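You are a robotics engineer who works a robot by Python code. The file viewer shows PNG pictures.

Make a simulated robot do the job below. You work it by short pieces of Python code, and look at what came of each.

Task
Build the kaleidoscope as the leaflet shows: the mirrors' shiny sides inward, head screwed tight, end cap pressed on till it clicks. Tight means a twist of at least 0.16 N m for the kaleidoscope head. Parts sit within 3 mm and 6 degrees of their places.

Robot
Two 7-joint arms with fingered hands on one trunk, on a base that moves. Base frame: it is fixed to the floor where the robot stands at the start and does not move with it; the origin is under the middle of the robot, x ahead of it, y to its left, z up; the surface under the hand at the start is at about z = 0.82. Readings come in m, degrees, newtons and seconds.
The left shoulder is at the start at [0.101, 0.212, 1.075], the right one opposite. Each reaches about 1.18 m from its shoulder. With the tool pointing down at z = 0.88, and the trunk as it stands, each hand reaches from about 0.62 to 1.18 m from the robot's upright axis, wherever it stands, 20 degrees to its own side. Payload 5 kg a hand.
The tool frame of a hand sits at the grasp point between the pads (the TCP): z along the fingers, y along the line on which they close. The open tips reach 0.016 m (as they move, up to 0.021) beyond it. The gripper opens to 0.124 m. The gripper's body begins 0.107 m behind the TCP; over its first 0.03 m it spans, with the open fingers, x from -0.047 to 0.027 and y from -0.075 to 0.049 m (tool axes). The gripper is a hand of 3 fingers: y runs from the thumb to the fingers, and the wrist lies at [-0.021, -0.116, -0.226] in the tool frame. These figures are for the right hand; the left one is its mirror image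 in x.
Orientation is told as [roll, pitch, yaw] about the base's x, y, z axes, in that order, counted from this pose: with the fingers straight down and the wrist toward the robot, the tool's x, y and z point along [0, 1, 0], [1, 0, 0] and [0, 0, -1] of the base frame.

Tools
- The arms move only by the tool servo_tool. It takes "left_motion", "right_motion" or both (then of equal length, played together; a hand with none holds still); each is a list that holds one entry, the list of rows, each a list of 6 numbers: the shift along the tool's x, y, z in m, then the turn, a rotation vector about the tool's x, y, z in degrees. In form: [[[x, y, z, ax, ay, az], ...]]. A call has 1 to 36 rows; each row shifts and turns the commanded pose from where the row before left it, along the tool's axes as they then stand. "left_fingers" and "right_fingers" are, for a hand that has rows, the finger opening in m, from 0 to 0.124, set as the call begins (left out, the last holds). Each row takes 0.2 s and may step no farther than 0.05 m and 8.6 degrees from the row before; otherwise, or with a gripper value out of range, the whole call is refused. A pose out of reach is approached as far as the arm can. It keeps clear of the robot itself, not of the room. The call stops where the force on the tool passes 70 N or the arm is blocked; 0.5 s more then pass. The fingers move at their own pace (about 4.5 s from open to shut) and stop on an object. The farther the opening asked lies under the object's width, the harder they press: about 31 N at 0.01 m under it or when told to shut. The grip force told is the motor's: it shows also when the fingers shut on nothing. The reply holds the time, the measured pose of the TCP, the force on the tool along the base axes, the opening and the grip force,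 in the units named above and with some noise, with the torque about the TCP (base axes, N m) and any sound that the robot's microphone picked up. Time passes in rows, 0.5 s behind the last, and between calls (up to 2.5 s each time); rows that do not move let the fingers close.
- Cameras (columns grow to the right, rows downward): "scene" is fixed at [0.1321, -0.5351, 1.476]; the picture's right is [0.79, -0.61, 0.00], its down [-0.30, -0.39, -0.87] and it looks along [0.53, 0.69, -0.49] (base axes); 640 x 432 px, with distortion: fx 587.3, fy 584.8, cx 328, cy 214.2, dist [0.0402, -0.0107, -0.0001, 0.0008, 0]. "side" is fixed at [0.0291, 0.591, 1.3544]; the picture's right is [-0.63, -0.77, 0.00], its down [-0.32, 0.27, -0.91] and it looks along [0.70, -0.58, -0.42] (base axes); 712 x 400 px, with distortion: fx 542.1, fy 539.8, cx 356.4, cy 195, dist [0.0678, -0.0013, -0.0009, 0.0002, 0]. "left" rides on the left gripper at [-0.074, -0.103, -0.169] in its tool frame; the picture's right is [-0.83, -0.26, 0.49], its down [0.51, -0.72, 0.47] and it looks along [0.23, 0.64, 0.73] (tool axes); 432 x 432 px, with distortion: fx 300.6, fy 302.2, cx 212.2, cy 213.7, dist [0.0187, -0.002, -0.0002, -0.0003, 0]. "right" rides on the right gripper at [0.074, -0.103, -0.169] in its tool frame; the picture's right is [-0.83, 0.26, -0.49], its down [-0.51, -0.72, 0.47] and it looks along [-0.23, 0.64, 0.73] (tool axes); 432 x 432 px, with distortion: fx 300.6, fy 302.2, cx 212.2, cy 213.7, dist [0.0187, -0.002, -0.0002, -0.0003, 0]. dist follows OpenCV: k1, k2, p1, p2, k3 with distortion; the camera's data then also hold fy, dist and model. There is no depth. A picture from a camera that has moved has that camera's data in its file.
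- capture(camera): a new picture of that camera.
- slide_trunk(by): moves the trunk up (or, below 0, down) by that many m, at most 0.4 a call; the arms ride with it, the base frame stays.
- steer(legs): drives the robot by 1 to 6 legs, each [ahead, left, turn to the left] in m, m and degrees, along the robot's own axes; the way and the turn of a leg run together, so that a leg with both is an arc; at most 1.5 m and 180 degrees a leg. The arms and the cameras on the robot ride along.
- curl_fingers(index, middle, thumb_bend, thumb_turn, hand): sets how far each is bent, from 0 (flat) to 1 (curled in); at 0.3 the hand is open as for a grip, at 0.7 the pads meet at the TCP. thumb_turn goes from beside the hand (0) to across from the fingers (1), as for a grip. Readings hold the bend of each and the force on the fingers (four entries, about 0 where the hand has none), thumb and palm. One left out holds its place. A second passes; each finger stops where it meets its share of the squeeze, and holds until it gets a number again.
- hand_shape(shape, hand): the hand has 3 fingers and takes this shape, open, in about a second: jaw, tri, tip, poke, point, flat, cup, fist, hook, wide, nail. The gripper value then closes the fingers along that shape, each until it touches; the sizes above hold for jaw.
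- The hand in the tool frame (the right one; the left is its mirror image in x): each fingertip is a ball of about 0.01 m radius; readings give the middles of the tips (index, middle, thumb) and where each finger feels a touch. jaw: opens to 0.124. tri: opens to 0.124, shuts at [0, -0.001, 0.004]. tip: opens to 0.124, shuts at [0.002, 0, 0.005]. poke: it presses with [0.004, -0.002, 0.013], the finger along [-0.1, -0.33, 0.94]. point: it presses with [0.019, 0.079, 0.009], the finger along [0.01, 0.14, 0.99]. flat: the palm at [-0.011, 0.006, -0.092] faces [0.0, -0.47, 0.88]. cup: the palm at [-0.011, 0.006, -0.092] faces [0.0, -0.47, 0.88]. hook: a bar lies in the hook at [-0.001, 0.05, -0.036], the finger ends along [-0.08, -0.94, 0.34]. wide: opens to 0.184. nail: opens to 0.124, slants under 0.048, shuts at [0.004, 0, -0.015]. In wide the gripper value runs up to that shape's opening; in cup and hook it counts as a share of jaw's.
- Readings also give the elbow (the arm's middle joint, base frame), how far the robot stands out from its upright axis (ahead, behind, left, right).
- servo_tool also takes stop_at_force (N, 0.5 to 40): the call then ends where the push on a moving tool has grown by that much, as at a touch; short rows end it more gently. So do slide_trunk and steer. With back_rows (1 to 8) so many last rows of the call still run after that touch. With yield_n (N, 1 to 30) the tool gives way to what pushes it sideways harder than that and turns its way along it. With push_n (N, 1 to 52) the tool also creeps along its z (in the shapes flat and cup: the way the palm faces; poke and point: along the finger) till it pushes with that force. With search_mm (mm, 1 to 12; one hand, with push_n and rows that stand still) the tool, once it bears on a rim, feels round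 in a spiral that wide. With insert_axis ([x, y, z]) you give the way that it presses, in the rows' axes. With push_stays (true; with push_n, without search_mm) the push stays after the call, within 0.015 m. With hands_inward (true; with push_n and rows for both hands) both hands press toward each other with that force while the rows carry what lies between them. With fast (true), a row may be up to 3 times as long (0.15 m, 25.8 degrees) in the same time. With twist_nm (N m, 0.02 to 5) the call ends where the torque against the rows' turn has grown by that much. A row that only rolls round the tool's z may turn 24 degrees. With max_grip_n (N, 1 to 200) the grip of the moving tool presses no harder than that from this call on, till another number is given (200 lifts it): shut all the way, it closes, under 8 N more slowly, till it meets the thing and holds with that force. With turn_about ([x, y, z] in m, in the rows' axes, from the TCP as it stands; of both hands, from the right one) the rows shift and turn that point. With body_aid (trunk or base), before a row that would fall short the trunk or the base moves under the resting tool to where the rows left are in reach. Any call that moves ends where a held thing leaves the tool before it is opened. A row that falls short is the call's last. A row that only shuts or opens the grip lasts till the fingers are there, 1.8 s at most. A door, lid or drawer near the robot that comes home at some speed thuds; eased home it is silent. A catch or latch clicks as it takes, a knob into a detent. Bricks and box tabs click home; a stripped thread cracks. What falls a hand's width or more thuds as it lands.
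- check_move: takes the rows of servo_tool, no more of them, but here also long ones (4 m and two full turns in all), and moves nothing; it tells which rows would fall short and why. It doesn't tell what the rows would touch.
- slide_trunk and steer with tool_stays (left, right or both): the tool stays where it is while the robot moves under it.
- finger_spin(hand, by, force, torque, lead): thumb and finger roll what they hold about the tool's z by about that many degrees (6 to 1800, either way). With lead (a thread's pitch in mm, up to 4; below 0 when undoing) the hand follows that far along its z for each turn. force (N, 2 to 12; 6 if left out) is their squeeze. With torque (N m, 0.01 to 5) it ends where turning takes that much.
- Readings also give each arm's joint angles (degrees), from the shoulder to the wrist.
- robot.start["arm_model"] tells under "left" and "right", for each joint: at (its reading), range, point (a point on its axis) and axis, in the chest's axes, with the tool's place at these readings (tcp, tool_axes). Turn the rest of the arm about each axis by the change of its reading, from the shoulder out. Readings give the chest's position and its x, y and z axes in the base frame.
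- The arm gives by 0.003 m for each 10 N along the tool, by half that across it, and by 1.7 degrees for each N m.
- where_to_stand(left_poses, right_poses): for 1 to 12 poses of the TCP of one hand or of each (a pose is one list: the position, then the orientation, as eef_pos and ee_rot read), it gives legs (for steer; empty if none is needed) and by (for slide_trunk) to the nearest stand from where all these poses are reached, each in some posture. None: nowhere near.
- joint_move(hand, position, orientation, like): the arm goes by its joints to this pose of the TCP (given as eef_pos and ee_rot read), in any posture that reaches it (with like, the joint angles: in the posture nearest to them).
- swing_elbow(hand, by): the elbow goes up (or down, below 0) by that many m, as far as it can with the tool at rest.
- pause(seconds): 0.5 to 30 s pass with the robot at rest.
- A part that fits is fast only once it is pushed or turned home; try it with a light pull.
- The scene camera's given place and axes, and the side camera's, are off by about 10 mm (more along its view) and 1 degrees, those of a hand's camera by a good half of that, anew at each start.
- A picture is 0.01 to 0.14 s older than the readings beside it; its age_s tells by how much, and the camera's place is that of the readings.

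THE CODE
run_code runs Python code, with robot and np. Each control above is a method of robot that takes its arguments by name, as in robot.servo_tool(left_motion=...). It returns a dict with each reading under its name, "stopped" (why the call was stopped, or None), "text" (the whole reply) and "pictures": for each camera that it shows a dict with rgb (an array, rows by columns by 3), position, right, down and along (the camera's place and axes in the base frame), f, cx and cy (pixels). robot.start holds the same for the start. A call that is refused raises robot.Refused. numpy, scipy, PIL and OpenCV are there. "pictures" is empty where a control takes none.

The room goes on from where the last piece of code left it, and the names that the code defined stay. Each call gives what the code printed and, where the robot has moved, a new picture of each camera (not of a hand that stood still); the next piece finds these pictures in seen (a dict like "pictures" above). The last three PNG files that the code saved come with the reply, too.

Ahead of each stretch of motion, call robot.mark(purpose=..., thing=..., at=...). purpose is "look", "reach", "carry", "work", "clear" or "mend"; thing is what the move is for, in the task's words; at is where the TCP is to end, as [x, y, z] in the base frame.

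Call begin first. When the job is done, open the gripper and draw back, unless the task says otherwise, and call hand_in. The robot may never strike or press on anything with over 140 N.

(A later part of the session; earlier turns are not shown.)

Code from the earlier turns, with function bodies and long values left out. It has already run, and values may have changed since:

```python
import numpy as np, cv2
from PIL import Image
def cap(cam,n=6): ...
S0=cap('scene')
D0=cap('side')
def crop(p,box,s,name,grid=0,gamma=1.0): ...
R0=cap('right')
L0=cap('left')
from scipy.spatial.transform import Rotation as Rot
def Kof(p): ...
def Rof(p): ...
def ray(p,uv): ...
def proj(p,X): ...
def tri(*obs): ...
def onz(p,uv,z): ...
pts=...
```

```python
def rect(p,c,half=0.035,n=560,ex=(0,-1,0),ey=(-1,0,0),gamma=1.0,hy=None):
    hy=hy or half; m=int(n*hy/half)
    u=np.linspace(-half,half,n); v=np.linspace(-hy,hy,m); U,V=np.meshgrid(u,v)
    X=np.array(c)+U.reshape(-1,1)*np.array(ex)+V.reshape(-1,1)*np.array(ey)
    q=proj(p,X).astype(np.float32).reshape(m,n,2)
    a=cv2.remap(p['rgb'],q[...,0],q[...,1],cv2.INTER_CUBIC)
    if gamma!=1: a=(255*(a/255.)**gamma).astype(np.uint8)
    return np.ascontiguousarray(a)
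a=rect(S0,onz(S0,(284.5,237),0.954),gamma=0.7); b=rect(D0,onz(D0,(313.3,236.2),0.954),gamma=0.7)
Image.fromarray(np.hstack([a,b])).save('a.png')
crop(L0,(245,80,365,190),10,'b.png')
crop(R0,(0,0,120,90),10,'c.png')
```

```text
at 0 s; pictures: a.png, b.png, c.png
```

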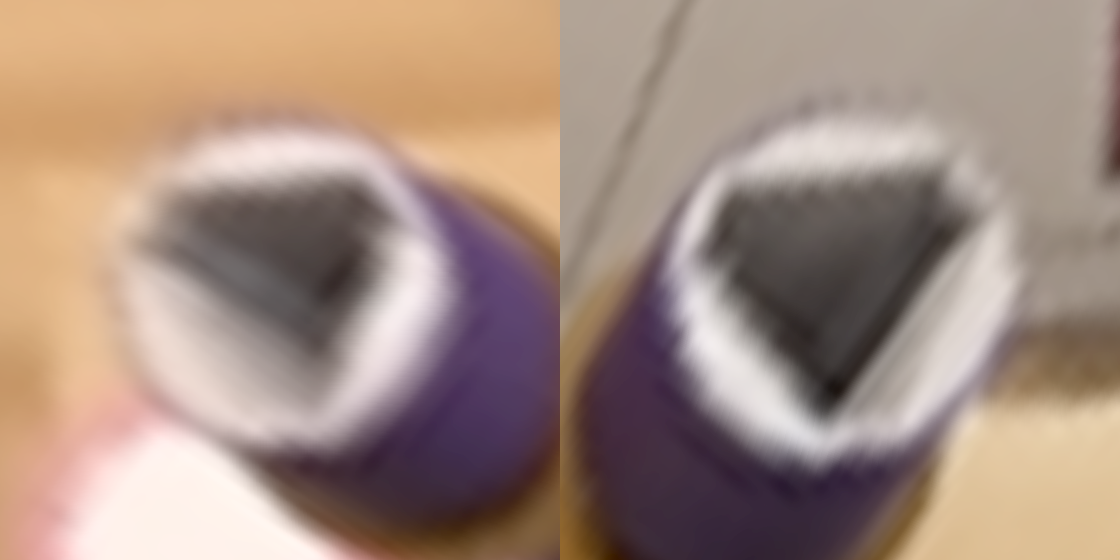

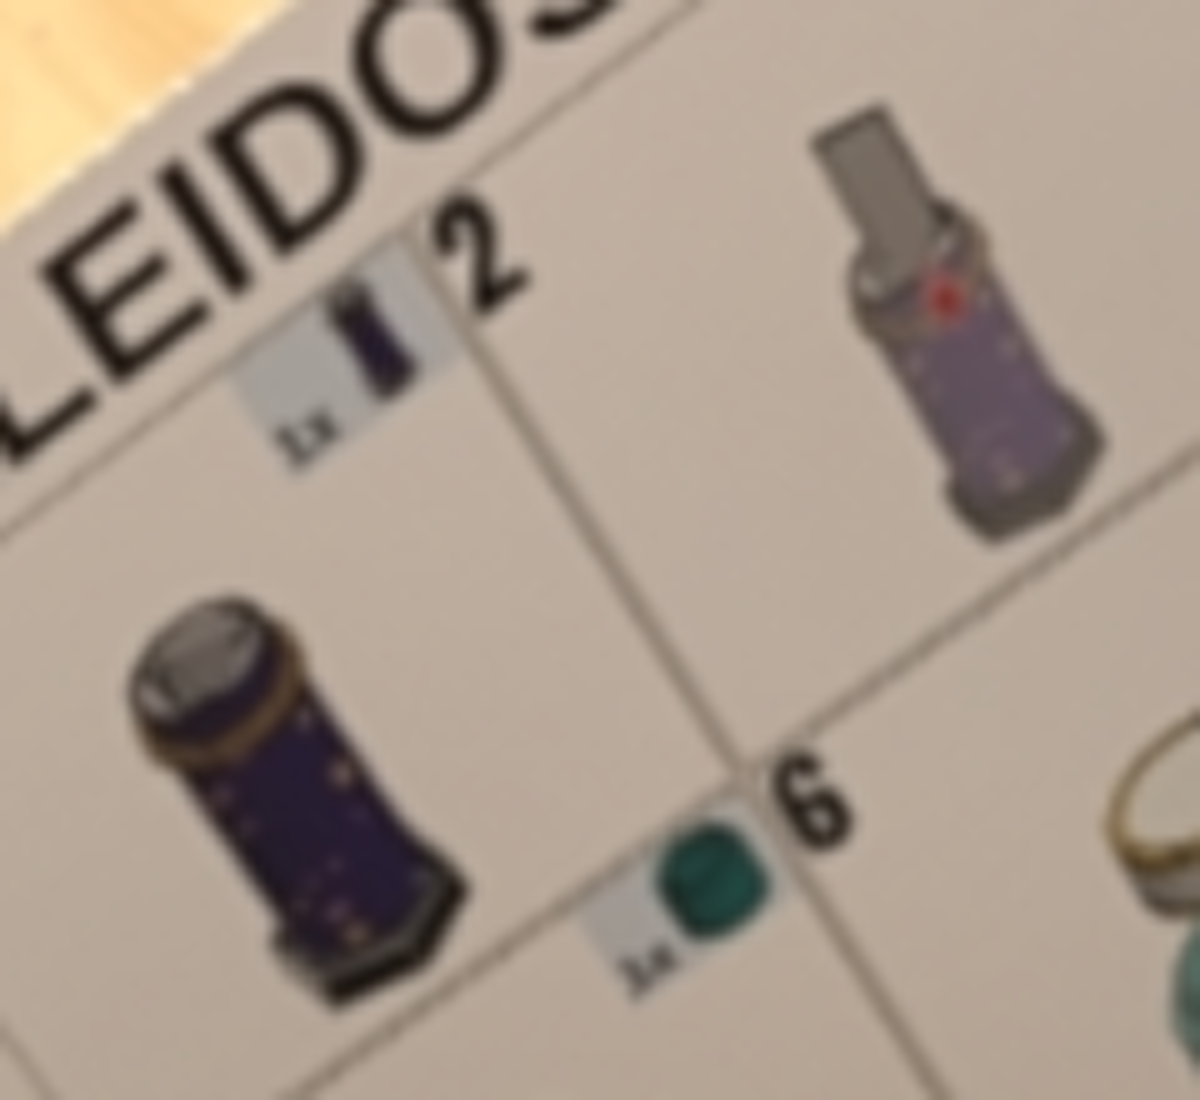

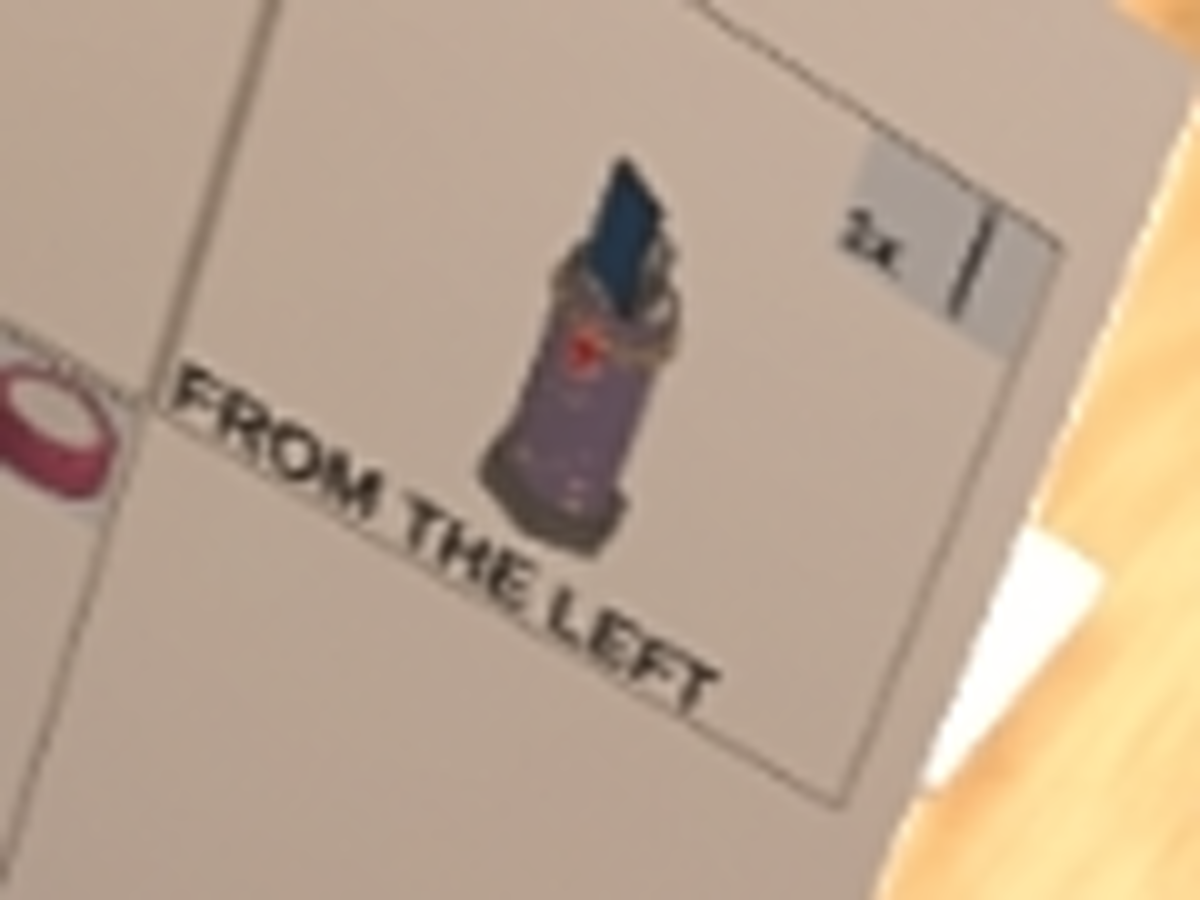

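```python
R00=np.array([[0,1,0],[1,0,0],[0,0,-1.]]).T
def Rtool(rpy): return Rot.from_euler('xyz',rpy,degrees=True).as_matrix()@R00
def rpyof(R): return Rot.from_matrix(R@R00.T).as_euler('xyz',degrees=True)
AM=robot.start['arm_model']
def rodr(a,t):
    K=np.array([[0,-a[2],a[1]],[a[2],0,-a[0]],[-a[1],a[0],0]]); return np.eye(3)+np.sin(t)*K+(1-np.cos(t))*K@K
AMn={h:dict(at=np.array(m['at']),rng=np.array(m['range']),pt=np.array(m['point']),ax=np.array(m['axis'])/np.linalg.norm(m['axis'],axis=1)[:,None],tcp=np.array(m['tcp']),ta=np.array(m['tool_axes']).T) for h,m in AM.items()}
def fk(h,q,cp,cR):
    m=AMn[h];R=cR.copy();t=np.array(cp,float);P=[];A=[]
    for i in range(7):
        P.append(R@m['pt'][i]+t);A.append(R@m['ax'][i])
        Ri=rodr(m['ax'][i],np.radians(q[i]-m['at'][i]))
        t=t+R@(m['pt'][i]-Ri@m['pt'][i]);R=R@Ri
    return R@m['tcp']+t,R@m['ta'],np.array(P),np.array(A)
st=robot.start
cp0=np.array(st['chest position']);cR0=np.array(st['chest axes']).T
for h in('left','right'):
    p,R,Pj,A=fk(h,st[h+'_joint angles'],cp0,cR0);print(p,rpyof(R));print(Pj)
def ik(h,p,R,q0,cp,cR,it=60):
    q=np.array(q0,float);rg=AMn[h]['rng']
    for k in range(it):
        pp,RR,Pj,A=fk(h,q,cp,cR)
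        e=np.r_[p-pp,0.3*Rot.from_matrix(R@RR.T).as_rotvec()]
        if np.linalg.norm(e)<2e-4: return q,True
        J=np.vstack([np.cross(A,pp-Pj).T,0.3*A.T])
        act=np.ones(7,bool)
        for _ in range(3):
            Ja=J*act;dq=np.degrees(Ja.T@np.linalg.solve(Ja@Ja.T+1e-4*np.eye(6),e))
            bad=((q<=rg[:,0]+1e-6)&(dq<0))|((q>=rg[:,1]-1e-6)&(dq>0))
            if not bad.any():break
            act&=~bad
        dq*=min(1,20/np.abs(dq).max().clip(1e-9));q=np.clip(q+dq,rg[:,0],rg[:,1])
    return q,False
def yawrange(h,p,dz=0,dx=0,dy=0):
    cp=cp0+[dx,dy,dz];q0=st[h+'_joint angles']
    y0=30 if h=='right' else -30
    q,ok=ik(h,np.array(p),Rtool([0,0,y0]),q0,cp,cR0,150)
    if not ok: return None
    out=[]
    for s in(-1,1):
        qq=q.copy();y=y0
        while abs(y)<260:
            q2,ok=ik(h,np.array(p),Rtool([0,0,y+s*5]),qq,cp,cR0)
            if not ok:break
            qq=q2;y+=s*5
        out.append((y,qq.round(0)))
    return out
import time;t0=time.time()
for h in('right','left'):
  for dz in(0,0.15,0.3):
    for p in([0.607,0.19,1.09],[0.607,0.19,0.97],[0.70,0.03,0.95],[0.71,-0.1,0.95]):
        print(h,dz,p,yawrange(h,p,dz))
print(time.time()-t0)
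```

```text
[0.703  0.3653 1.1484] [ 0.0443  0.0696 -0.0322]
[[0.1027 0.1284 1.0744]
 [0.1027 0.2122 1.0744]
 [0.1875 0.3253 1.0495]
 [0.4058 0.58   1.0194]
 [0.482  0.5343 1.135 ]
 [0.5875 0.3865 1.3741]
 [0.6205 0.3865 1.3301]]
[ 0.6226 -0.3077  1.1512] [ 0.0034 -0.0776  0.0274]
[[ 0.1027 -0.1275  1.0744]
 [ 0.1027 -0.2112  1.0744]
 [ 0.1787 -0.3321  1.0602]
 [ 0.3772 -0.6042  1.0544]
 [ 0.4369 -0.5303  1.1649]
 [ 0.5065 -0.329   1.3766]
 [ 0.5397 -0.3291  1.3327]]
right 0 [0.607, 0.19, 1.09] [(-260, array([ 170.,   16., -115.,   97.,  -24.,   49.,  135.])), (80, array([ 121.,   12.,  -52.,  103.,  -93.,   90., -171.]))]
right 0 [0.607, 0.19, 0.97] [(-260, array([ 169.,   12., -126.,  103.,  -16.,   35.,  124.])), (80, array([ 116.,   17.,  -62.,  109.,  -98.,   80., -172.]))]
right 0 [0.7, 0.03, 0.95] [(-260, array([ 161.,   28., -126.,   98.,  -26.,   48.,  117.])), (60, array([ 105.,   29.,  -49.,  111., -106.,   87., -170.]))]
right 0 [0.71, -0.1, 0.95] [(-260, array([ 162.,   40., -127.,   98.,  -30.,   57.,  111.])), (50, array([ 100.,   42.,  -42.,  115., -105.,   88., -170.]))]
right 0.15 [0.607, 0.19, 1.09] [(-260, array([ 164.,   13., -123.,  104.,  -25.,   34.,  130.])), (80, array([ 116.,   19.,  -67.,  110.,  -98.,   75., -172.]))]
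right 0.15 [0.607, 0.19, 0.97] [(-260, array([ 142.,   19., -111.,  105.,  -62.,   37.,  151.])), (80, array([ 115.,   23.,  -81.,  111., -103.,   61., -172.]))]
right 0.15 [0.7, 0.03, 0.95] [(-260, array([ 132.,   34., -103.,   99.,  -60.,   51.,  132.])), (65, array([ 124.,   40.,  -93.,  111.,  -98.,   49., -172.]))]
right 0.15 [0.71, -0.1, 0.95] [(-260, array([ 131.,   47., -102.,   99.,  -57.,   58.,  121.])), (55, array([ 125.,   53.,  -95.,  114.,  -98.,   48., -172.]))]
right 0.3 [0.607, 0.19, 1.09] [(-260, array([ 135.,   20., -106.,  104.,  -70.,   40.,  154.])), (80, array([ 115.,   23.,  -84.,  111., -105.,   58., -172.]))]
right 0.3 [0.607, 0.19, 0.97] [(-260, array([105.,  21., -85., 101., -96.,  56., 154.])), (85, array([ 136.,   14., -124.,  105.,  -94.,   20., -172.]))]
right 0.3 [0.7, 0.03, 0.95] [(-260, array([101.,  33., -78.,  94., -85.,  62., 132.])), (65, array([ 115.,   38.,  -99.,  106., -109.,   40., -172.]))]
right 0.3 [0.71, -0.1, 0.95] [(-260, array([100.,  44., -77.,  94., -78.,  64., 120.])), (60, array([ 144.,   39., -140.,  108.,  -94.,   12., -172.]))]
left 0 [0.607, 0.19, 1.09] [(-200, array([ 170.,   35., -120.,   98.,  144., -115., -144.])), (70, array([ 170.,   41., -107.,  120.,  100., -115.,  138.]))]
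left 0 [0.607, 0.19, 0.97] [(-240, array([ 158.,   37., -113.,  112.,  117., -115., -171.])), (100, array([ 161.,   37., -114.,  118.,  108., -113.,  172.]))]
left 0 [0.7, 0.03, 0.95] [(-235, array([ 150.,   15., -110.,   87.,  121., -115., -168.])), (120, array([ 169.,    3., -138.,   89.,  138.,  -96.,  172.]))]
left 0 [0.71, -0.1, 0.95] [(-235, array([ 149.,   -0., -111.,   72.,  125., -115., -169.])), (125, array([ 168.,  -14., -143.,   72.,  152.,  -99.,  172.]))]
left 0.15 [0.607, 0.19, 1.09] [(-240, array([ 153.,   37., -111.,  113.,  115., -115., -169.])), (100, array([ 163.,   35., -121.,  119.,  108., -107.,  172.]))]
left 0.15 [0.607, 0.19, 0.97] [(-245, array([ 136.,   39., -105.,  116.,  100., -115., -169.])), (90, array([ 137.,   40., -106.,  123.,   86., -115.,  171.]))]
left 0.15 [0.7, 0.03, 0.95] [(-245, array([ 132.,   17., -103.,   91.,  101., -115., -171.])), (90, array([ 132.,   19., -102.,   99.,   87., -115.,  169.]))]
left 0.15 [0.71, -0.1, 0.95] [(-245, array([ 132.,    2., -104.,   76.,  104., -115., -171.])), (120, array([ 158.,  -17., -147.,   75.,  147.,  -87.,  172.]))]
left 0.3 [0.607, 0.19, 1.09] [(-245, array([ 132.,   39., -104.,  115.,   96., -115., -168.])), (90, array([ 133.,   41., -105.,  123.,   83., -115.,  171.]))]
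left 0.3 [0.607, 0.19, 0.97] [(-250, array([ 126.,   36., -113.,  113.,   86., -106., -172.])), (90, array([  48.,  -22.,   -4.,  118.,  -68., -115.,   59.]))]
left 0.3 [0.7, 0.03, 0.95] [(-240, array([ 114.,   16.,  -97.,   85.,   86., -115., -169.])), (75, array([  55.,  -21.,  -17.,  100.,  -58., -115.,   68.]))]
left 0.3 [0.71, -0.1, 0.95] [(-240, array([ 115.,    1.,  -98.,   69.,   88., -115., -169.])), (60, array([  59.,  -21.,  -29.,   91.,  -49., -115.,   71.]))]
1.7865183353424072
at 0 s; pictures: none, as the robot has not moved
```

```python
for i in range(4):
    r=robot.capture(camera='left');p=r['pictures']['left'];print(p['position'],p['along'],p['right'])
print(r.keys(),r['text'])
from scipy.interpolate import PchipInterpolator, CubicSpline
CMD={h:(np.array(st[h+'_eef_pos']),Rtool([0,0,0])) for h in('left','right')}
def rows_from(poses,start):
    p0,R0_=start;rows=[]
    for p,R in poses:
        rows.append([*map(float,R0_.T@(p-p0)),*map(float,Rot.from_matrix(R0_.T@R).as_rotvec(degrees=True))]);p0,R0_=p,R
    return rows
def chk(h,wps):
    poses=[(np.array(p,float),Rtool(r)) for p,r in wps]
    r=robot.check_move(**{h+'_motion':[rows_from(poses,CMD[h])]});print(r['text']);return r
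T=[0.607,0.19]
r=chk('left',[([0.70,0.25,1.06],[0,0,2]),([0.695,0.03,0.99],[0,0,6]),([0.695,0.03,0.955],[0,0,6]),([0.695,0.03,1.09],[0,0,6]),(T+[1.09],[0,0,6]),(T+[0.97],[0,0,6]),
([0.71,-0.1,1.0],[0,0,6]),([0.71,-0.1,0.955],[0,0,6]),([0.71,-0.1,1.09],[0,0,6]),(T+[1.09],[0,0,-114]),(T+[0.97],[0,0,-114]),([0.70,-0.03,1.0],[0,0,6]),([0.70,-0.03,1.09],[0,0,6]),(T+[1.09],[0,0,-54]),(T+[0.97],[0,0,-54])])
print(r.keys())
```

```text
[0.5964 0.2903 1.3191] [ 0.6397  0.2303 -0.7333] [-0.263  -0.8308 -0.4904]
[0.5964 0.2903 1.3191] [ 0.6397  0.2303 -0.7333] [-0.263  -0.8308 -0.4904]
[0.5964 0.2903 1.3191] [ 0.6397  0.2303 -0.7333] [-0.263  -0.8308 -0.4904]
[0.5964 0.2903 1.3191] [ 0.6397  0.2303 -0.7333] [-0.263  -0.8308 -0.4904]
dict_keys(['stopped', 'text', 'taken', 'pictures']) taken
every row is in reach
left fingertips at the last pose, as now bent (base frame): [[0.641, 0.127, 0.965], [0.661, 0.141, 0.964], [0.564, 0.248, 0.967]]
dict_keys(['stopped', 'text', 'every row is in reach', 'left fingertips at the last pose, as now bent (base frame)', 'pictures'])
at 0 s; pictures: scene, side
```

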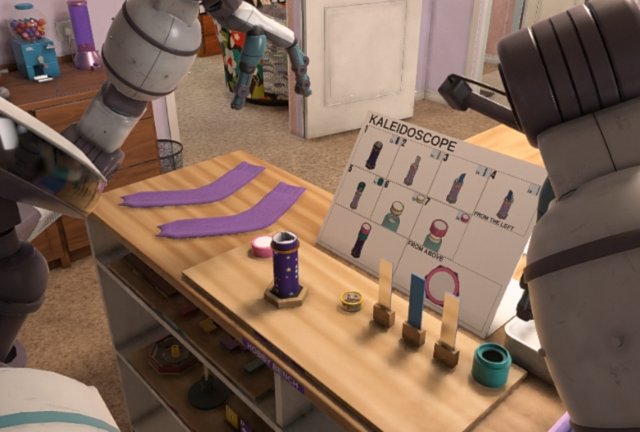

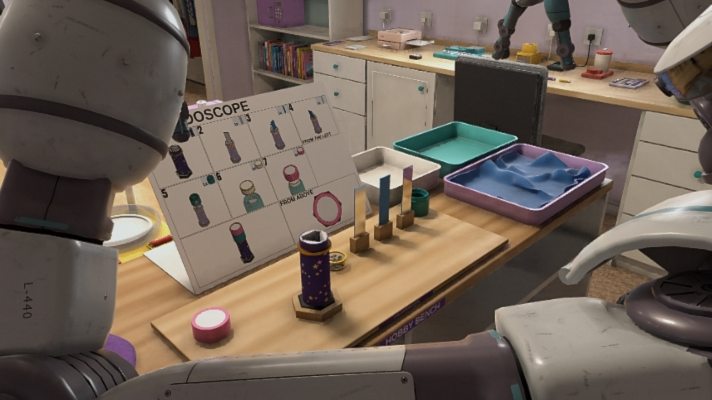

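```python
LAST={'r':robot.start}
def plan(start,wps,v=0.18,w=38,minrows=2,ease=True):
    # wps: list of (pos, rpy); smooth path through them, eased at both ends
    X=[np.r_[start[0],rpyof(start[1])]]
    for p,r in wps: X.append(np.r_[p,r])
    X=np.array(X,float)
    X[0,5]+=360*np.round((X[1,5]-X[0,5])/360)
    d=np.diff(X,axis=0);T=np.maximum(np.linalg.norm(d[:,:3],axis=1)/v,np.linalg.norm(d[:,3:],axis=1)/w)+1e-6
    s=np.r_[0,np.cumsum(T)];f=PchipInterpolator(s,X,axis=0)
    n=max(minrows,int(np.ceil(s[-1]/0.2))+(1 if ease else 0))
    while True:
        wt=np.ones(n)
        if ease and n>=5: wt[0]=wt[-1]=0.4;wt[1]=wt[-2]=0.8
        elif ease and n>=3: wt[0]=wt[-1]=0.6
        u=np.cumsum(wt)/wt.sum()*s[-1];Y=f(u)
        poses=[(y[:3],Rtool(y[3:])) for y in Y];rows=np.array(rows_from(poses,start))
        if np.linalg.norm(rows[:,:3],axis=1).max()<0.0495 and np.linalg.norm(rows[:,3:],axis=1).max()<8.5: return poses
        n+=1
def show(r,h):
    print('t',r.get('t'),'stopped',r['stopped'],'| pos',r[h+'_eef_pos'],'rot',r[h+'_ee_rot'],'F',r[h+'_contact_force'],'T',r[h+'_ft_torque'],'gap',r[h+'_finger_gap'],'grip',r[h+'_grasp_force'])
    print('   cmd',CMD[h][0],rpyof(CMD[h][1]).round(2),'q',r[h+'_joint angles'],'elbow',r[h+'_elbow'],'chest',r['chest position'])
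    print('   tips',r[h+'_fingertips'],'ff',r[h+'_finger forces'])
    known=set(robot.start.keys())
    ex={k:v for k,v in r.items() if k not in known}
    if ex: print('   ',ex)
def go(h,wps,fingers=None,v=0.18,w=38,hold=0,minrows=2,ease=True,quiet=False,**kw):
    poses=plan(CMD[h],wps,v,w,minrows,ease)
    rows=rows_from(poses,CMD[h])+[[0.]*6]*hold
    assert len(rows)<=36,len(rows)
    a={h+'_motion':[rows]}
    if fingers is not None: a[h+'_fingers']=fingers
    r=robot.servo_tool(**a,**kw);LAST['r']=r
    if r['stopped'] or 'push_n' in kw or 'yield_n' in kw: CMD[h]=(np.array(r[h+'_eef_pos']),Rtool(r[h+'_ee_rot']))
    else: CMD[h]=poses[-1]
    if not quiet: show(r,h)
    return r
PIC={'S0':S0,'D0':D0,'L0':L0,'R0':R0}
def snap(name,cam,n=5):
    p=cap(cam,n);r=LAST['r']
    if cam in('left','right'):
        p['tcp']=np.array(r[cam+'_eef_pos']);p['rot']=np.array(r[cam+'_ee_rot']);p['tips']=np.array(r[cam+'_fingertips']);p['cmd']=CMD[cam]
    p['cam']=cam;PIC[name]=p;return p
for n_,c in(('S0','scene'),('D0','side'),('L0','left'),('R0','right')): snap(n_,c)
robot.mark(purpose='reach',thing='first mirror',at=[0.695,0.03,0.957])
r=go('left',[([0.684,0.268,1.025],[0,0,6])],fingers=0.04)
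print(r['text'])
L1=snap('L1','left');print({k:v for k,v in L1.items() if k not in('rgb','f32')})
crop(L1,(272,272,432,432),7,'a.png',10,gamma=0.7)
```

```text
t 1.7 stopped None | pos [0.6837, 0.2675, 1.0226] rot [0.2, -0.2, 6.1] F [-0.4, 1.1, 0.2] T [0.03, 0.03, -0.01] gap 0.0431 grip 5.7
   cmd [0.684 0.268 1.025] [0. 0. 6.] q [108.7, 57.2, -43.6, 123.5, 63.4, -104.3, 56.5] elbow [0.3753, 0.5995, 1.0161] chest [0.0853, 0.0007, 1.0884]
   tips [[-0.0084, 0.0293, 0.0051], [0.0142, 0.0303, 0.0045], [-0.0001, -0.0325, 0.0035]] ff [0.1, 0.0, 0.0, 0.0, 0.0, 0.0]
    {"left joints allow a turn about the tool's z of": [220.0, -120.0]}
t: 1.7
left_eef_pos: [0.6837, 0.2675, 1.0226]
left_ee_rot: [0.2, -0.2, 6.1]
left_contact_force: [-0.4, 1.1, 0.2]
left_ft_torque: [0.03, 0.03, -0.01]
left_finger_gap: 0.0431
left_grasp_force: 5.7
left_shape: jaw
left_bend: [0.57, 0.57, 0.54, 1.0]
left_finger forces: [0.1, 0.0, 0.0, 0.0, 0.0, 0.0]
left_fingertips: [[-0.0084, 0.0293, 0.0051], [0.0142, 0.0303, 0.0045], [-0.0001, -0.0325, 0.0035]]
left_joint angles: [108.7, 57.2, -43.6, 123.5, 63.4, -104.3, 56.5]
left_elbow: [0.3753, 0.5995, 1.0161]
right_eef_pos: [0.6218, -0.308, 1.1531]
right_ee_rot: [0.1, 0.1, 0.0]
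right_contact_force: [0.3, 0.5, 1.2]
right_ft_torque: [0.01, -0.01, 0.03]
right_finger_gap: 0.1237
right_grasp_force: 0.1
right_shape: jaw
right_bend: [0.3, 0.3, 0.3, 0.97]
right_finger forces: [0.0, 0.0, 0.0, 0.1, 0.0, 0.0]
right_fingertips: [[0.0089, 0.0711, 0.004], [-0.0158, 0.0728, 0.0047], [0.0003, -0.0722, 0.0024]]
right_joint angles: [115.9, 57.5, -31.1, 120.9, -103.6, 114.9, -132.3]
right_elbow: [0.3744, -0.6049, 1.0539]
left joints allow a turn about the tool's z of: [220.0, -120.0]
trunk travel left (down, up): [-0.264, 0.3]
robot x, y, heading: [-0.0006, -0.0012, -0.2]
stands out: [0.76, 0.298, 0.695, 0.702]
chest position: [0.0853, 0.0007, 1.0884]
chest axes: [[0.8024, 0.0001, -0.5968], [0.0, 1.0, 0.0], [0.5968, 0.0, 0.8024]]
{'position': array([0.5866, 0.1825, 1.1925]), 'right': array([-0.1701, -0.8523, -0.4947]), 'down': array([-0.771 ,  0.4277, -0.4718]), 'along': array([ 0.6137,  0.3012, -0.7299]), 'f': 300.6, 'cx': 212.2, 'cy': 213.7, 'fy': 302.2, 'dist': array([ 0.0187, -0.002 , -0.0002, -0.0003,  0.    ]), 'model': 'radial', 'age_s': 0.046, 't': None, 'tcp': array([0.6837, 0.2675, 1.0226]), 'rot': array([ 0.2, -0.2,  6.1]), 'tips': array([[-0.0084,  0.0293,  0.0051],
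       [ 0.0142,  0.0303,  0.0045],
       [-0.0001, -0.0325,  0.0035]]), 'cmd': (array([0.684, 0.268, 1.025]), array([[-0.1045,  0.9945,  0.    ],
       [ 0.9945,  0.1045,  0.    ],
       [ 0.    ,  0.    , -1.    ]])), 'cam': 'left'}
at 2 s; pictures: scene, left, side, a.png
```

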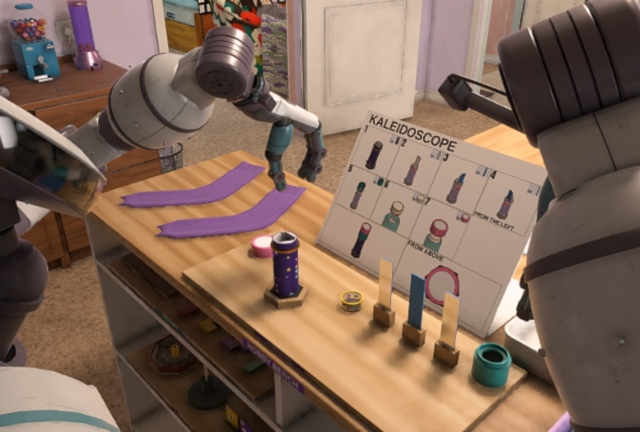

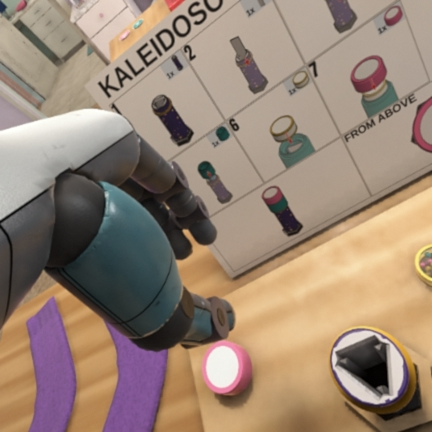

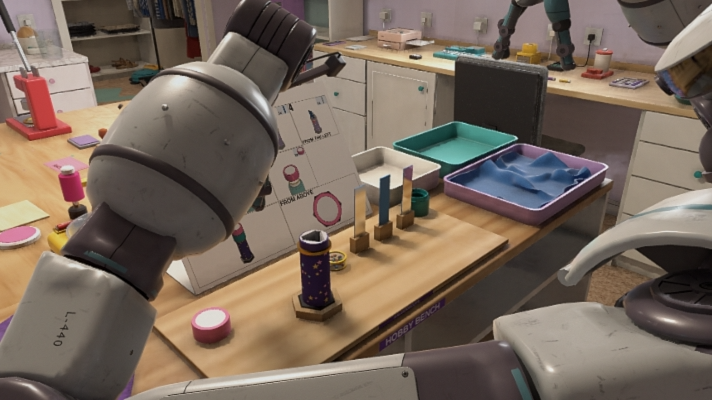

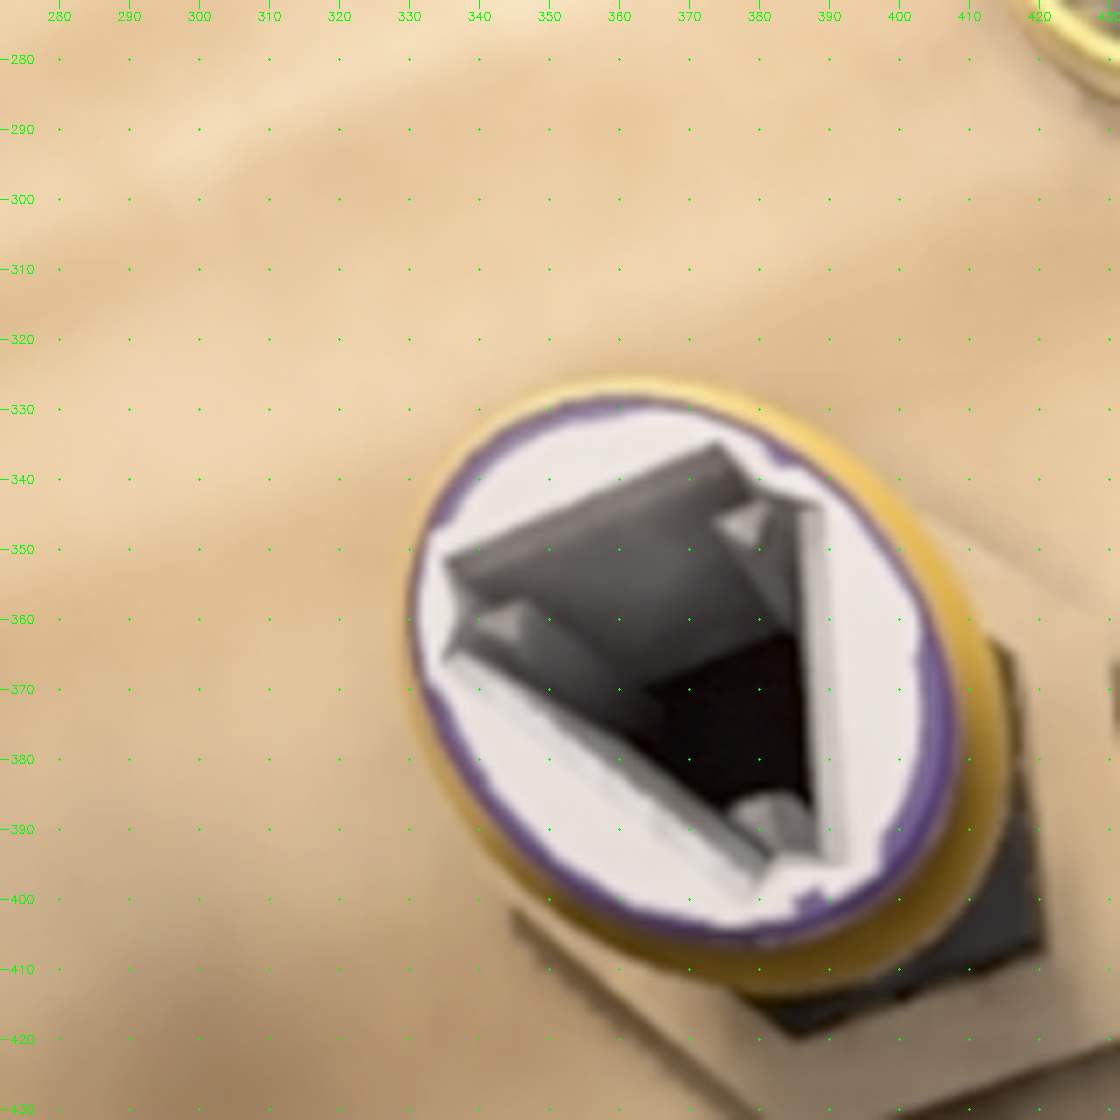

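```python
X,e=tri((L1,(369,366)),(S0,(284.5,237)),(D0,(313.3,236.2)));print(X,e)
print(tri((L1,(225.5,367.5)),(L0,(337.2,368.5))))
c=onz(L1,(368.5,366),0.954);print(c)
def rectg(p,c,yaw=0,half=0.03,n=960,gamma=0.6,step=0.005):
    cy,sy=np.cos(np.radians(yaw)),np.sin(np.radians(yaw))
    a=rect(p,c,half,n,ex=(sy,-cy,0),ey=(-cy,-sy,0),gamma=gamma)
    k=int(half/step)
    for i in range(-k,k+1):
        for j in range(-k,k+1):
            cv2.circle(a,(int(round((n-1)/2*(1+i*step/half))),int(round((n-1)/2*(1+j*step/half)))),3 if i==j==0 else 1,(0,255,0),-1)
    return a
Image.fromarray(rectg(L1,c,6)).save('a.png')
crop(L1,(140,0,432,250),4,'b.png')
```

```text
[0.6105 0.1943 0.9531] [0.0045, 0.0128, 0.0102]
(array([0.6613, 0.3481, 0.8508]), [0.0004, 0.0004])
[0.6141 0.1972 0.954 ]
at 2 s; pictures: a.png, b.png
```

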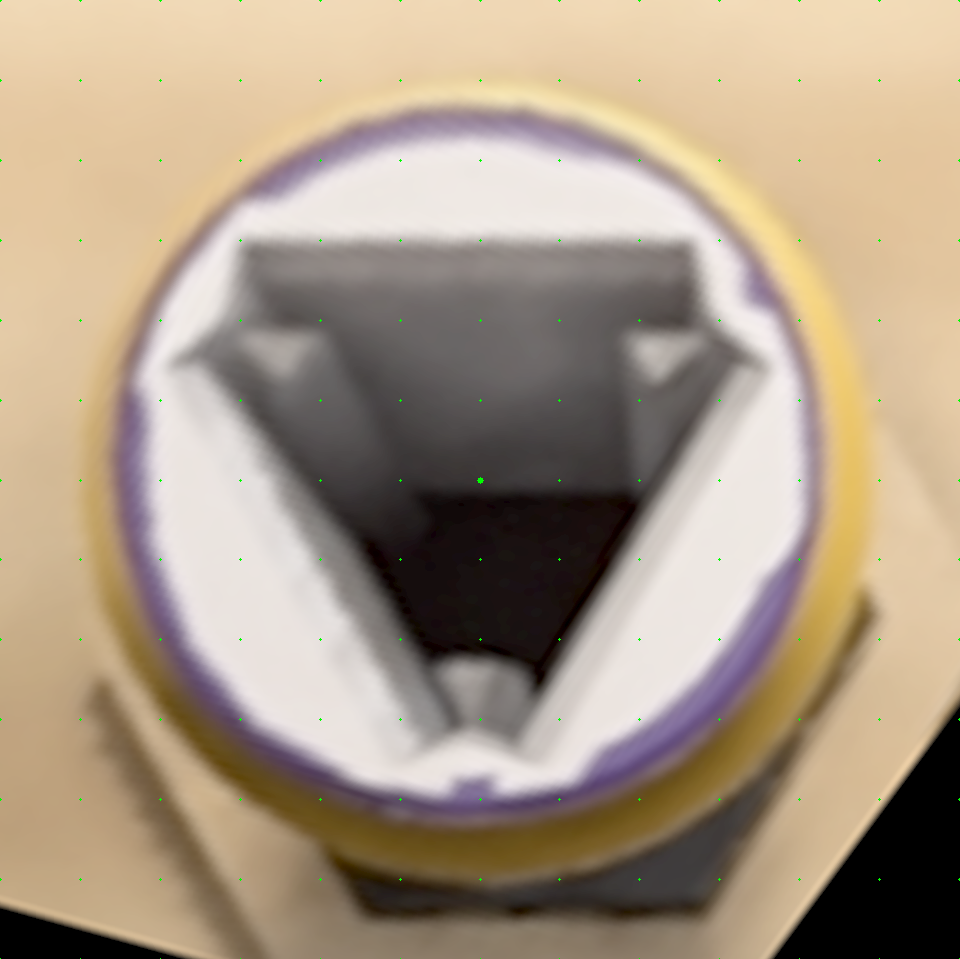

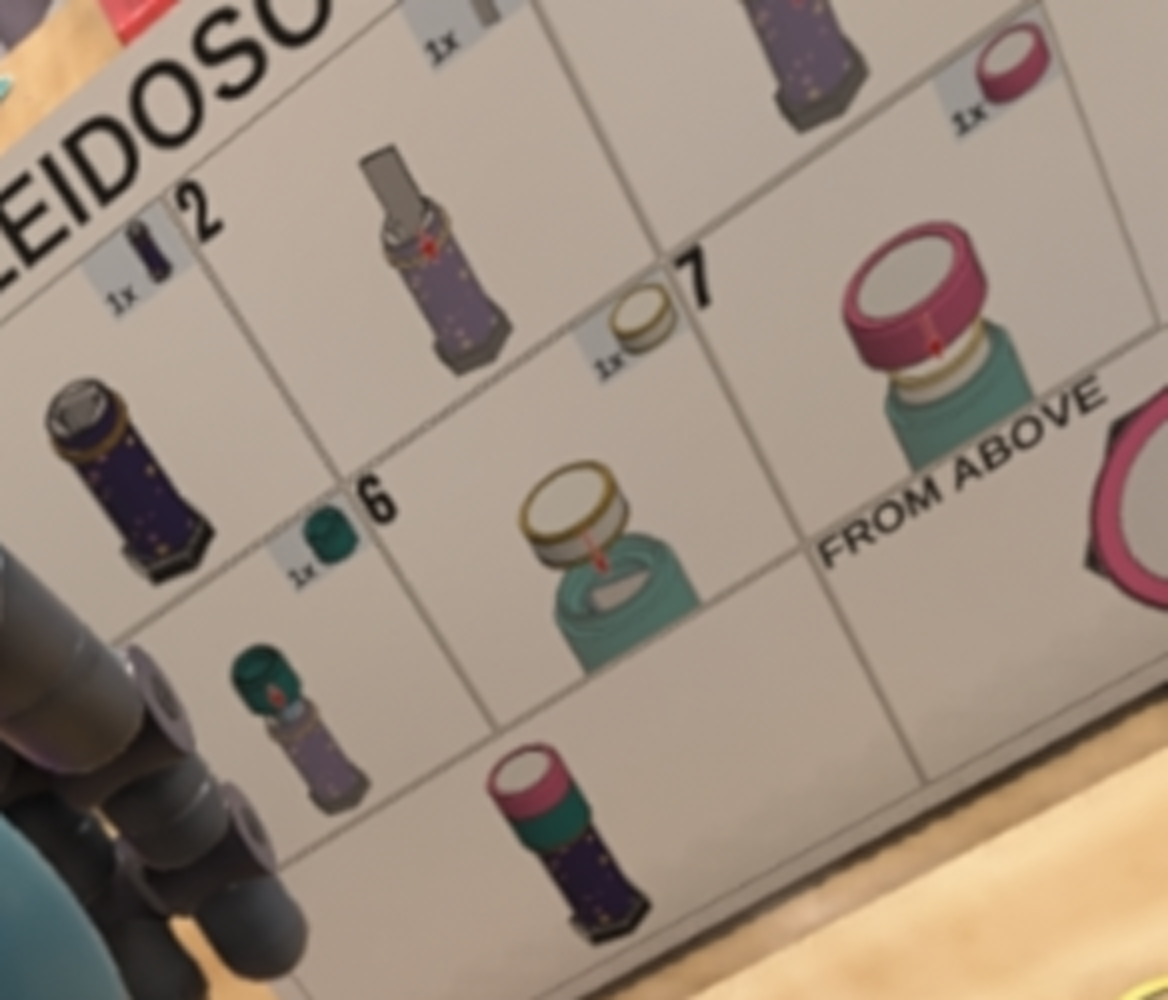

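```python
r=go('left',[([0.672,0.135,1.012],[0,0,6])])
L2=snap('L2','left');S2=snap('S2','scene');D2=snap('D2','side')
print(L2['position']-L2['tcp'],L1['position']-L1['tcp'])
crop(L2,(272,160,432,340),6,'a.png',10,gamma=0.8)
crop(L2,(130,320,260,432),8,'b.png',10,gamma=0.8)
```

```text
t 3.2 stopped None | pos [0.6732, 0.1347, 1.0119] rot [0.2, -0.2, 6.1] F [-0.3, -1.0, -0.7] T [0.02, 0.02, 0.0] gap 0.0398 grip 0.0
   cmd [0.672 0.135 1.012] [0. 0. 6.] q [124.6, 47.5, -64.6, 125.6, 64.8, -103.7, 74.5] elbow [0.4508, 0.5458, 1.0784] chest [0.0851, 0.0005, 1.0876]
   tips [[-0.0083, 0.0283, 0.0047], [0.0142, 0.0303, 0.0045], [-0.0001, -0.0311, 0.004]] ff [0.0, 0.0, 0.1, 0.1, 0.0, 0.0]
    {"left joints allow a turn about the tool's z of": [240.0, -110.0]}
[-0.0965 -0.0863  0.1673] [-0.0971 -0.085   0.1699]
at 3 s; pictures: scene, left, side, a.png, b.png
```

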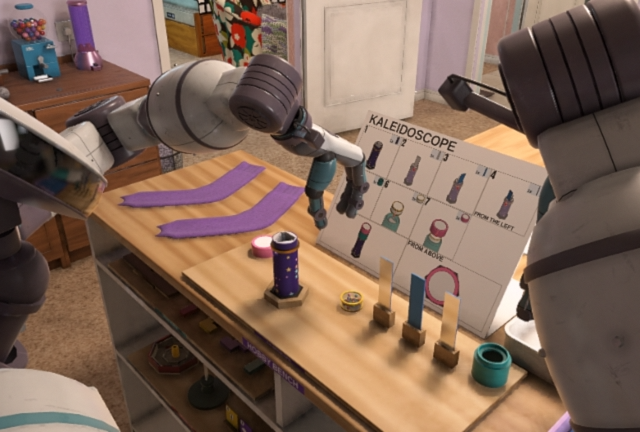

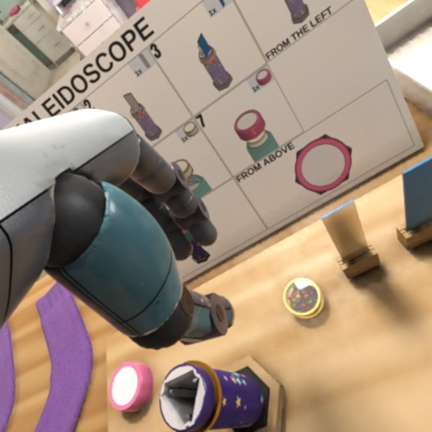

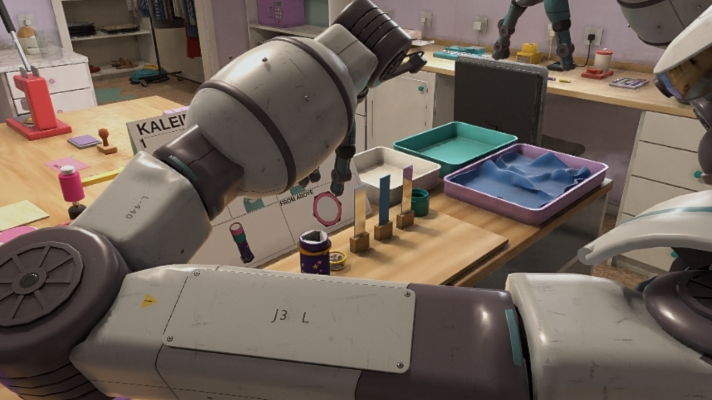

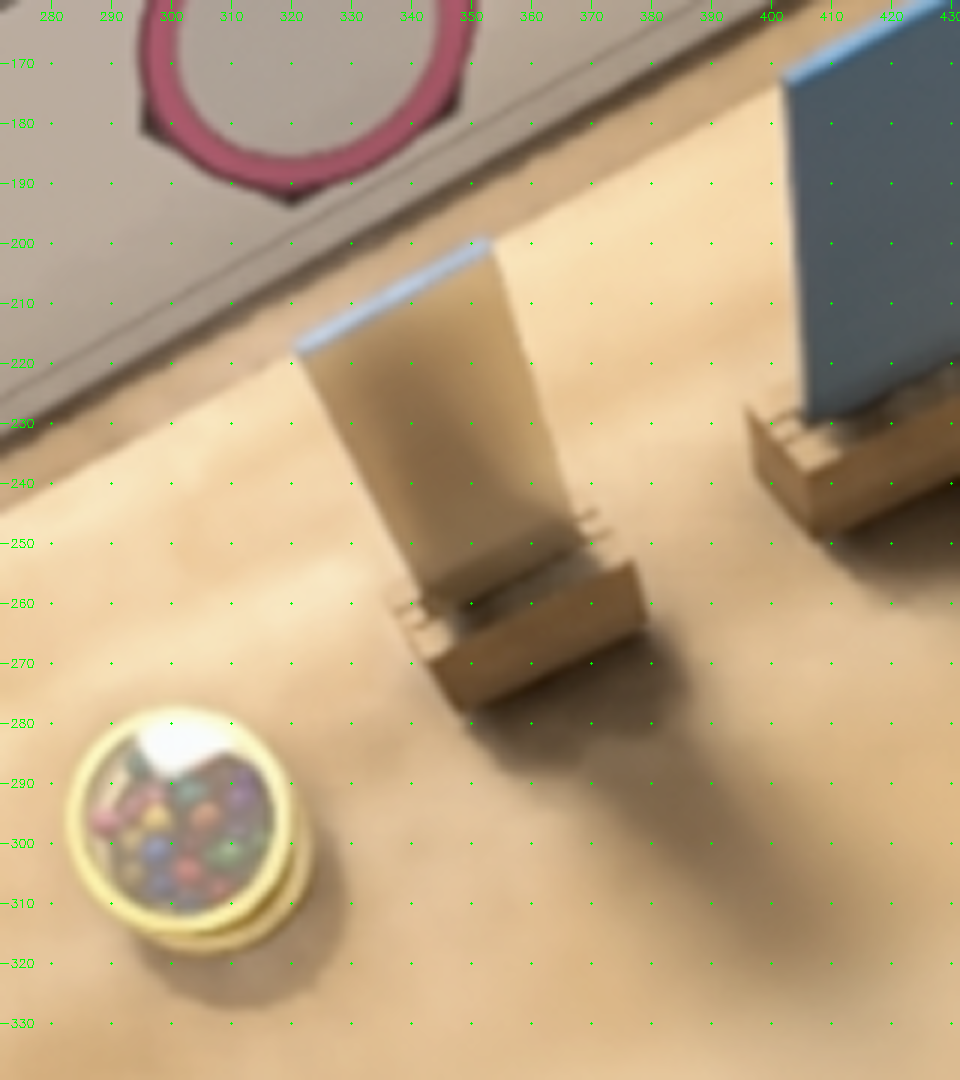

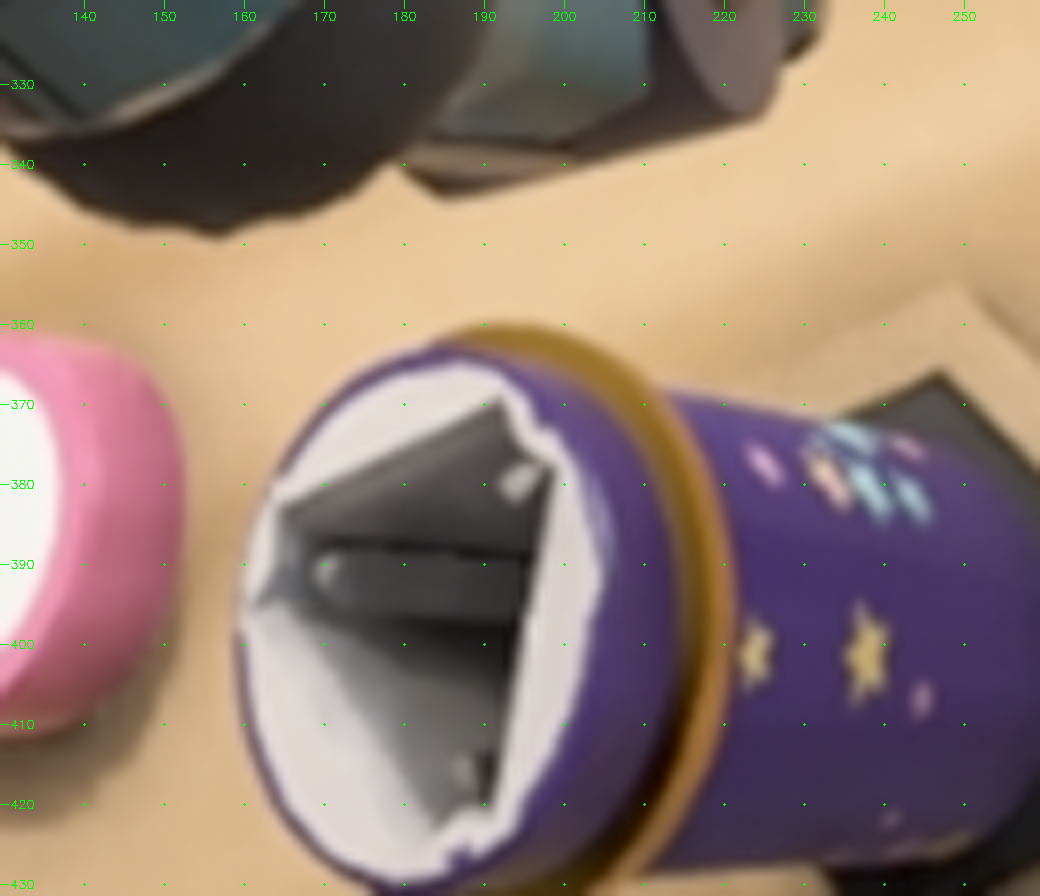

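```python
print(r['pictures'].keys())
for p in (r['pictures'].get('left'),L2,seen['left'],cap('left',1)):
    if p is not None: print(p['position'],p['along'],p['right'],p['age_s'])
for n in('L0','L1','L2'):
    p=PIC[n];R=Rtool(p['rot']);print(n,R.T@(p['position']-p['tcp']),Rot.from_matrix(R.T@Rof(p)).as_rotvec(degrees=True))
L2b=cap('left',5)
a=cv2.cvtColor(L2['f32'].astype(np.float32),cv2.COLOR_RGB2GRAY);b=cv2.cvtColor(L2b['f32'].astype(np.float32),cv2.COLOR_RGB2GRAY)
print(cv2.phaseCorrelate(a[0:200,220:420],b[0:200,220:420]),cv2.phaseCorrelate(a[352:432,140:300],b[352:432,140:300]))
crop(L2,(100,0,432,270),4,'a.png',20)
```

```text
dict_keys([])
[0.5767 0.0484 1.1792] [ 0.6141  0.3006 -0.7297] [-0.1723 -0.8513 -0.4956] 0.046
[0.5767 0.0484 1.1792] [ 0.6141  0.3006 -0.7297] [-0.1723 -0.8513 -0.4956] 0.046
[0.5767 0.0484 1.1792] [ 0.6141  0.3006 -0.7297] [-0.1723 -0.8513 -0.4956] 0.046
L0 [-0.0752 -0.106  -0.1681] [ -31.6625  -48.8708 -144.1949]
L1 [-0.0736 -0.105  -0.1705] [ -31.7209  -48.7594 -144.2922]
L2 [-0.075  -0.1045 -0.1679] [ -31.7238  -48.7277 -144.1393]
((-0.0013010288601122966, -0.004132394844674536), 0.9978176383972168) ((-0.006974304874262316, 0.00657243691727416), 1.0002172105014324)
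at 3 s; pictures: a.png
```

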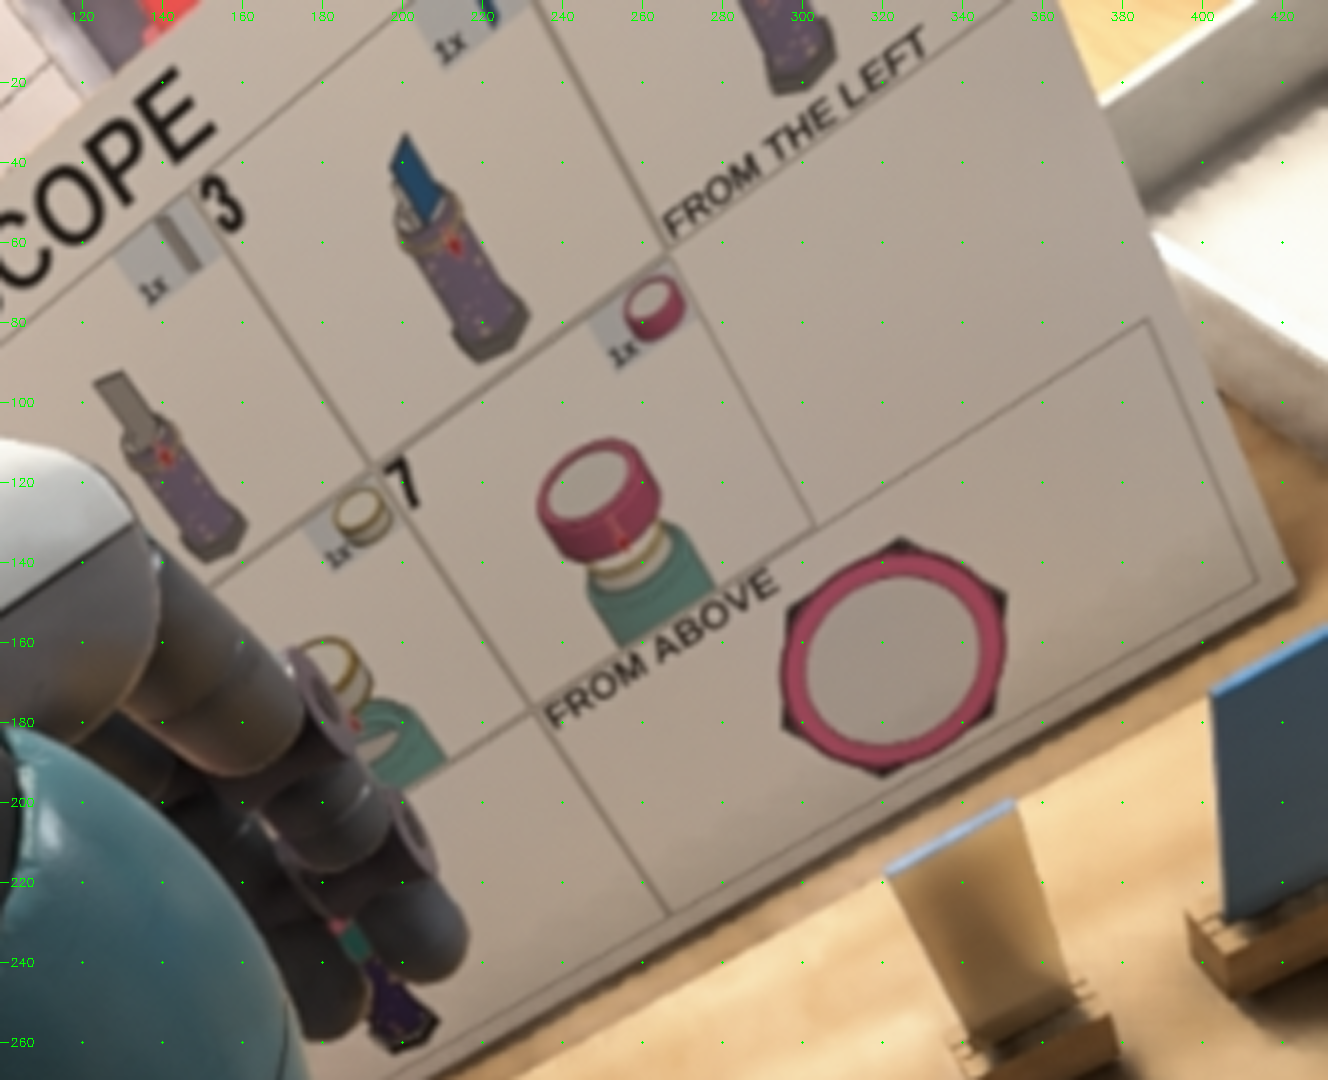

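```python
A_=tri((L0,(317,291)),(L1,(233,279)))[0];print(A_)
B_=tri((L2,(423.5,147.5)),(S0,(484,338.3)),(D0,(372,212)),(R0,(49.5,181)))[0];print(B_)
C_=tri((L0,(202,136)),(L1,(90,80)));print(C_)
LA=np.array([0.775,0.325,0.822]);lex=np.array([0.093,-0.9957,0]);ley=np.array([0.929,0.344,1.069])-np.array([0.772,0.322,0.82]);ley-=lex*(ley@lex);print(np.linalg.norm(ley));ley/=np.linalg.norm(ley)
LS=0.0007
def leaf_xyz(u,v): return LA+np.multiply.outer(np.asarray(u)*LS-0.02,lex)+np.multiply.outer(0.31-np.asarray(v)*LS,ley)
def leafrect(p):
    U,V=np.meshgrid(np.arange(660),np.arange(470));X=leaf_xyz(U.ravel(),V.ravel())
    q=proj(p,X).astype(np.float32);q[((X-p['position'])@p['along'])<0.05]=-10;q=q.reshape(470,660,2)
    return cv2.remap(p['rgb'],q[...,0],q[...,1],cv2.INTER_CUBIC)
ims=[leafrect(PIC[n]) for n in('S0','D0','L0','L1','L2','R0')]
Image.fromarray(np.vstack([np.hstack(ims[0:2]),np.hstack(ims[2:4]),np.hstack(ims[4:6])])).save('a.png')
```

```text
[0.7719 0.3246 0.8245]
[ 0.8133 -0.0951  0.8241]
(array([0.9326, 0.3399, 1.0813]), [0.0027, 0.0027])
0.2950943058439437
at 3 s; pictures: a.png
```

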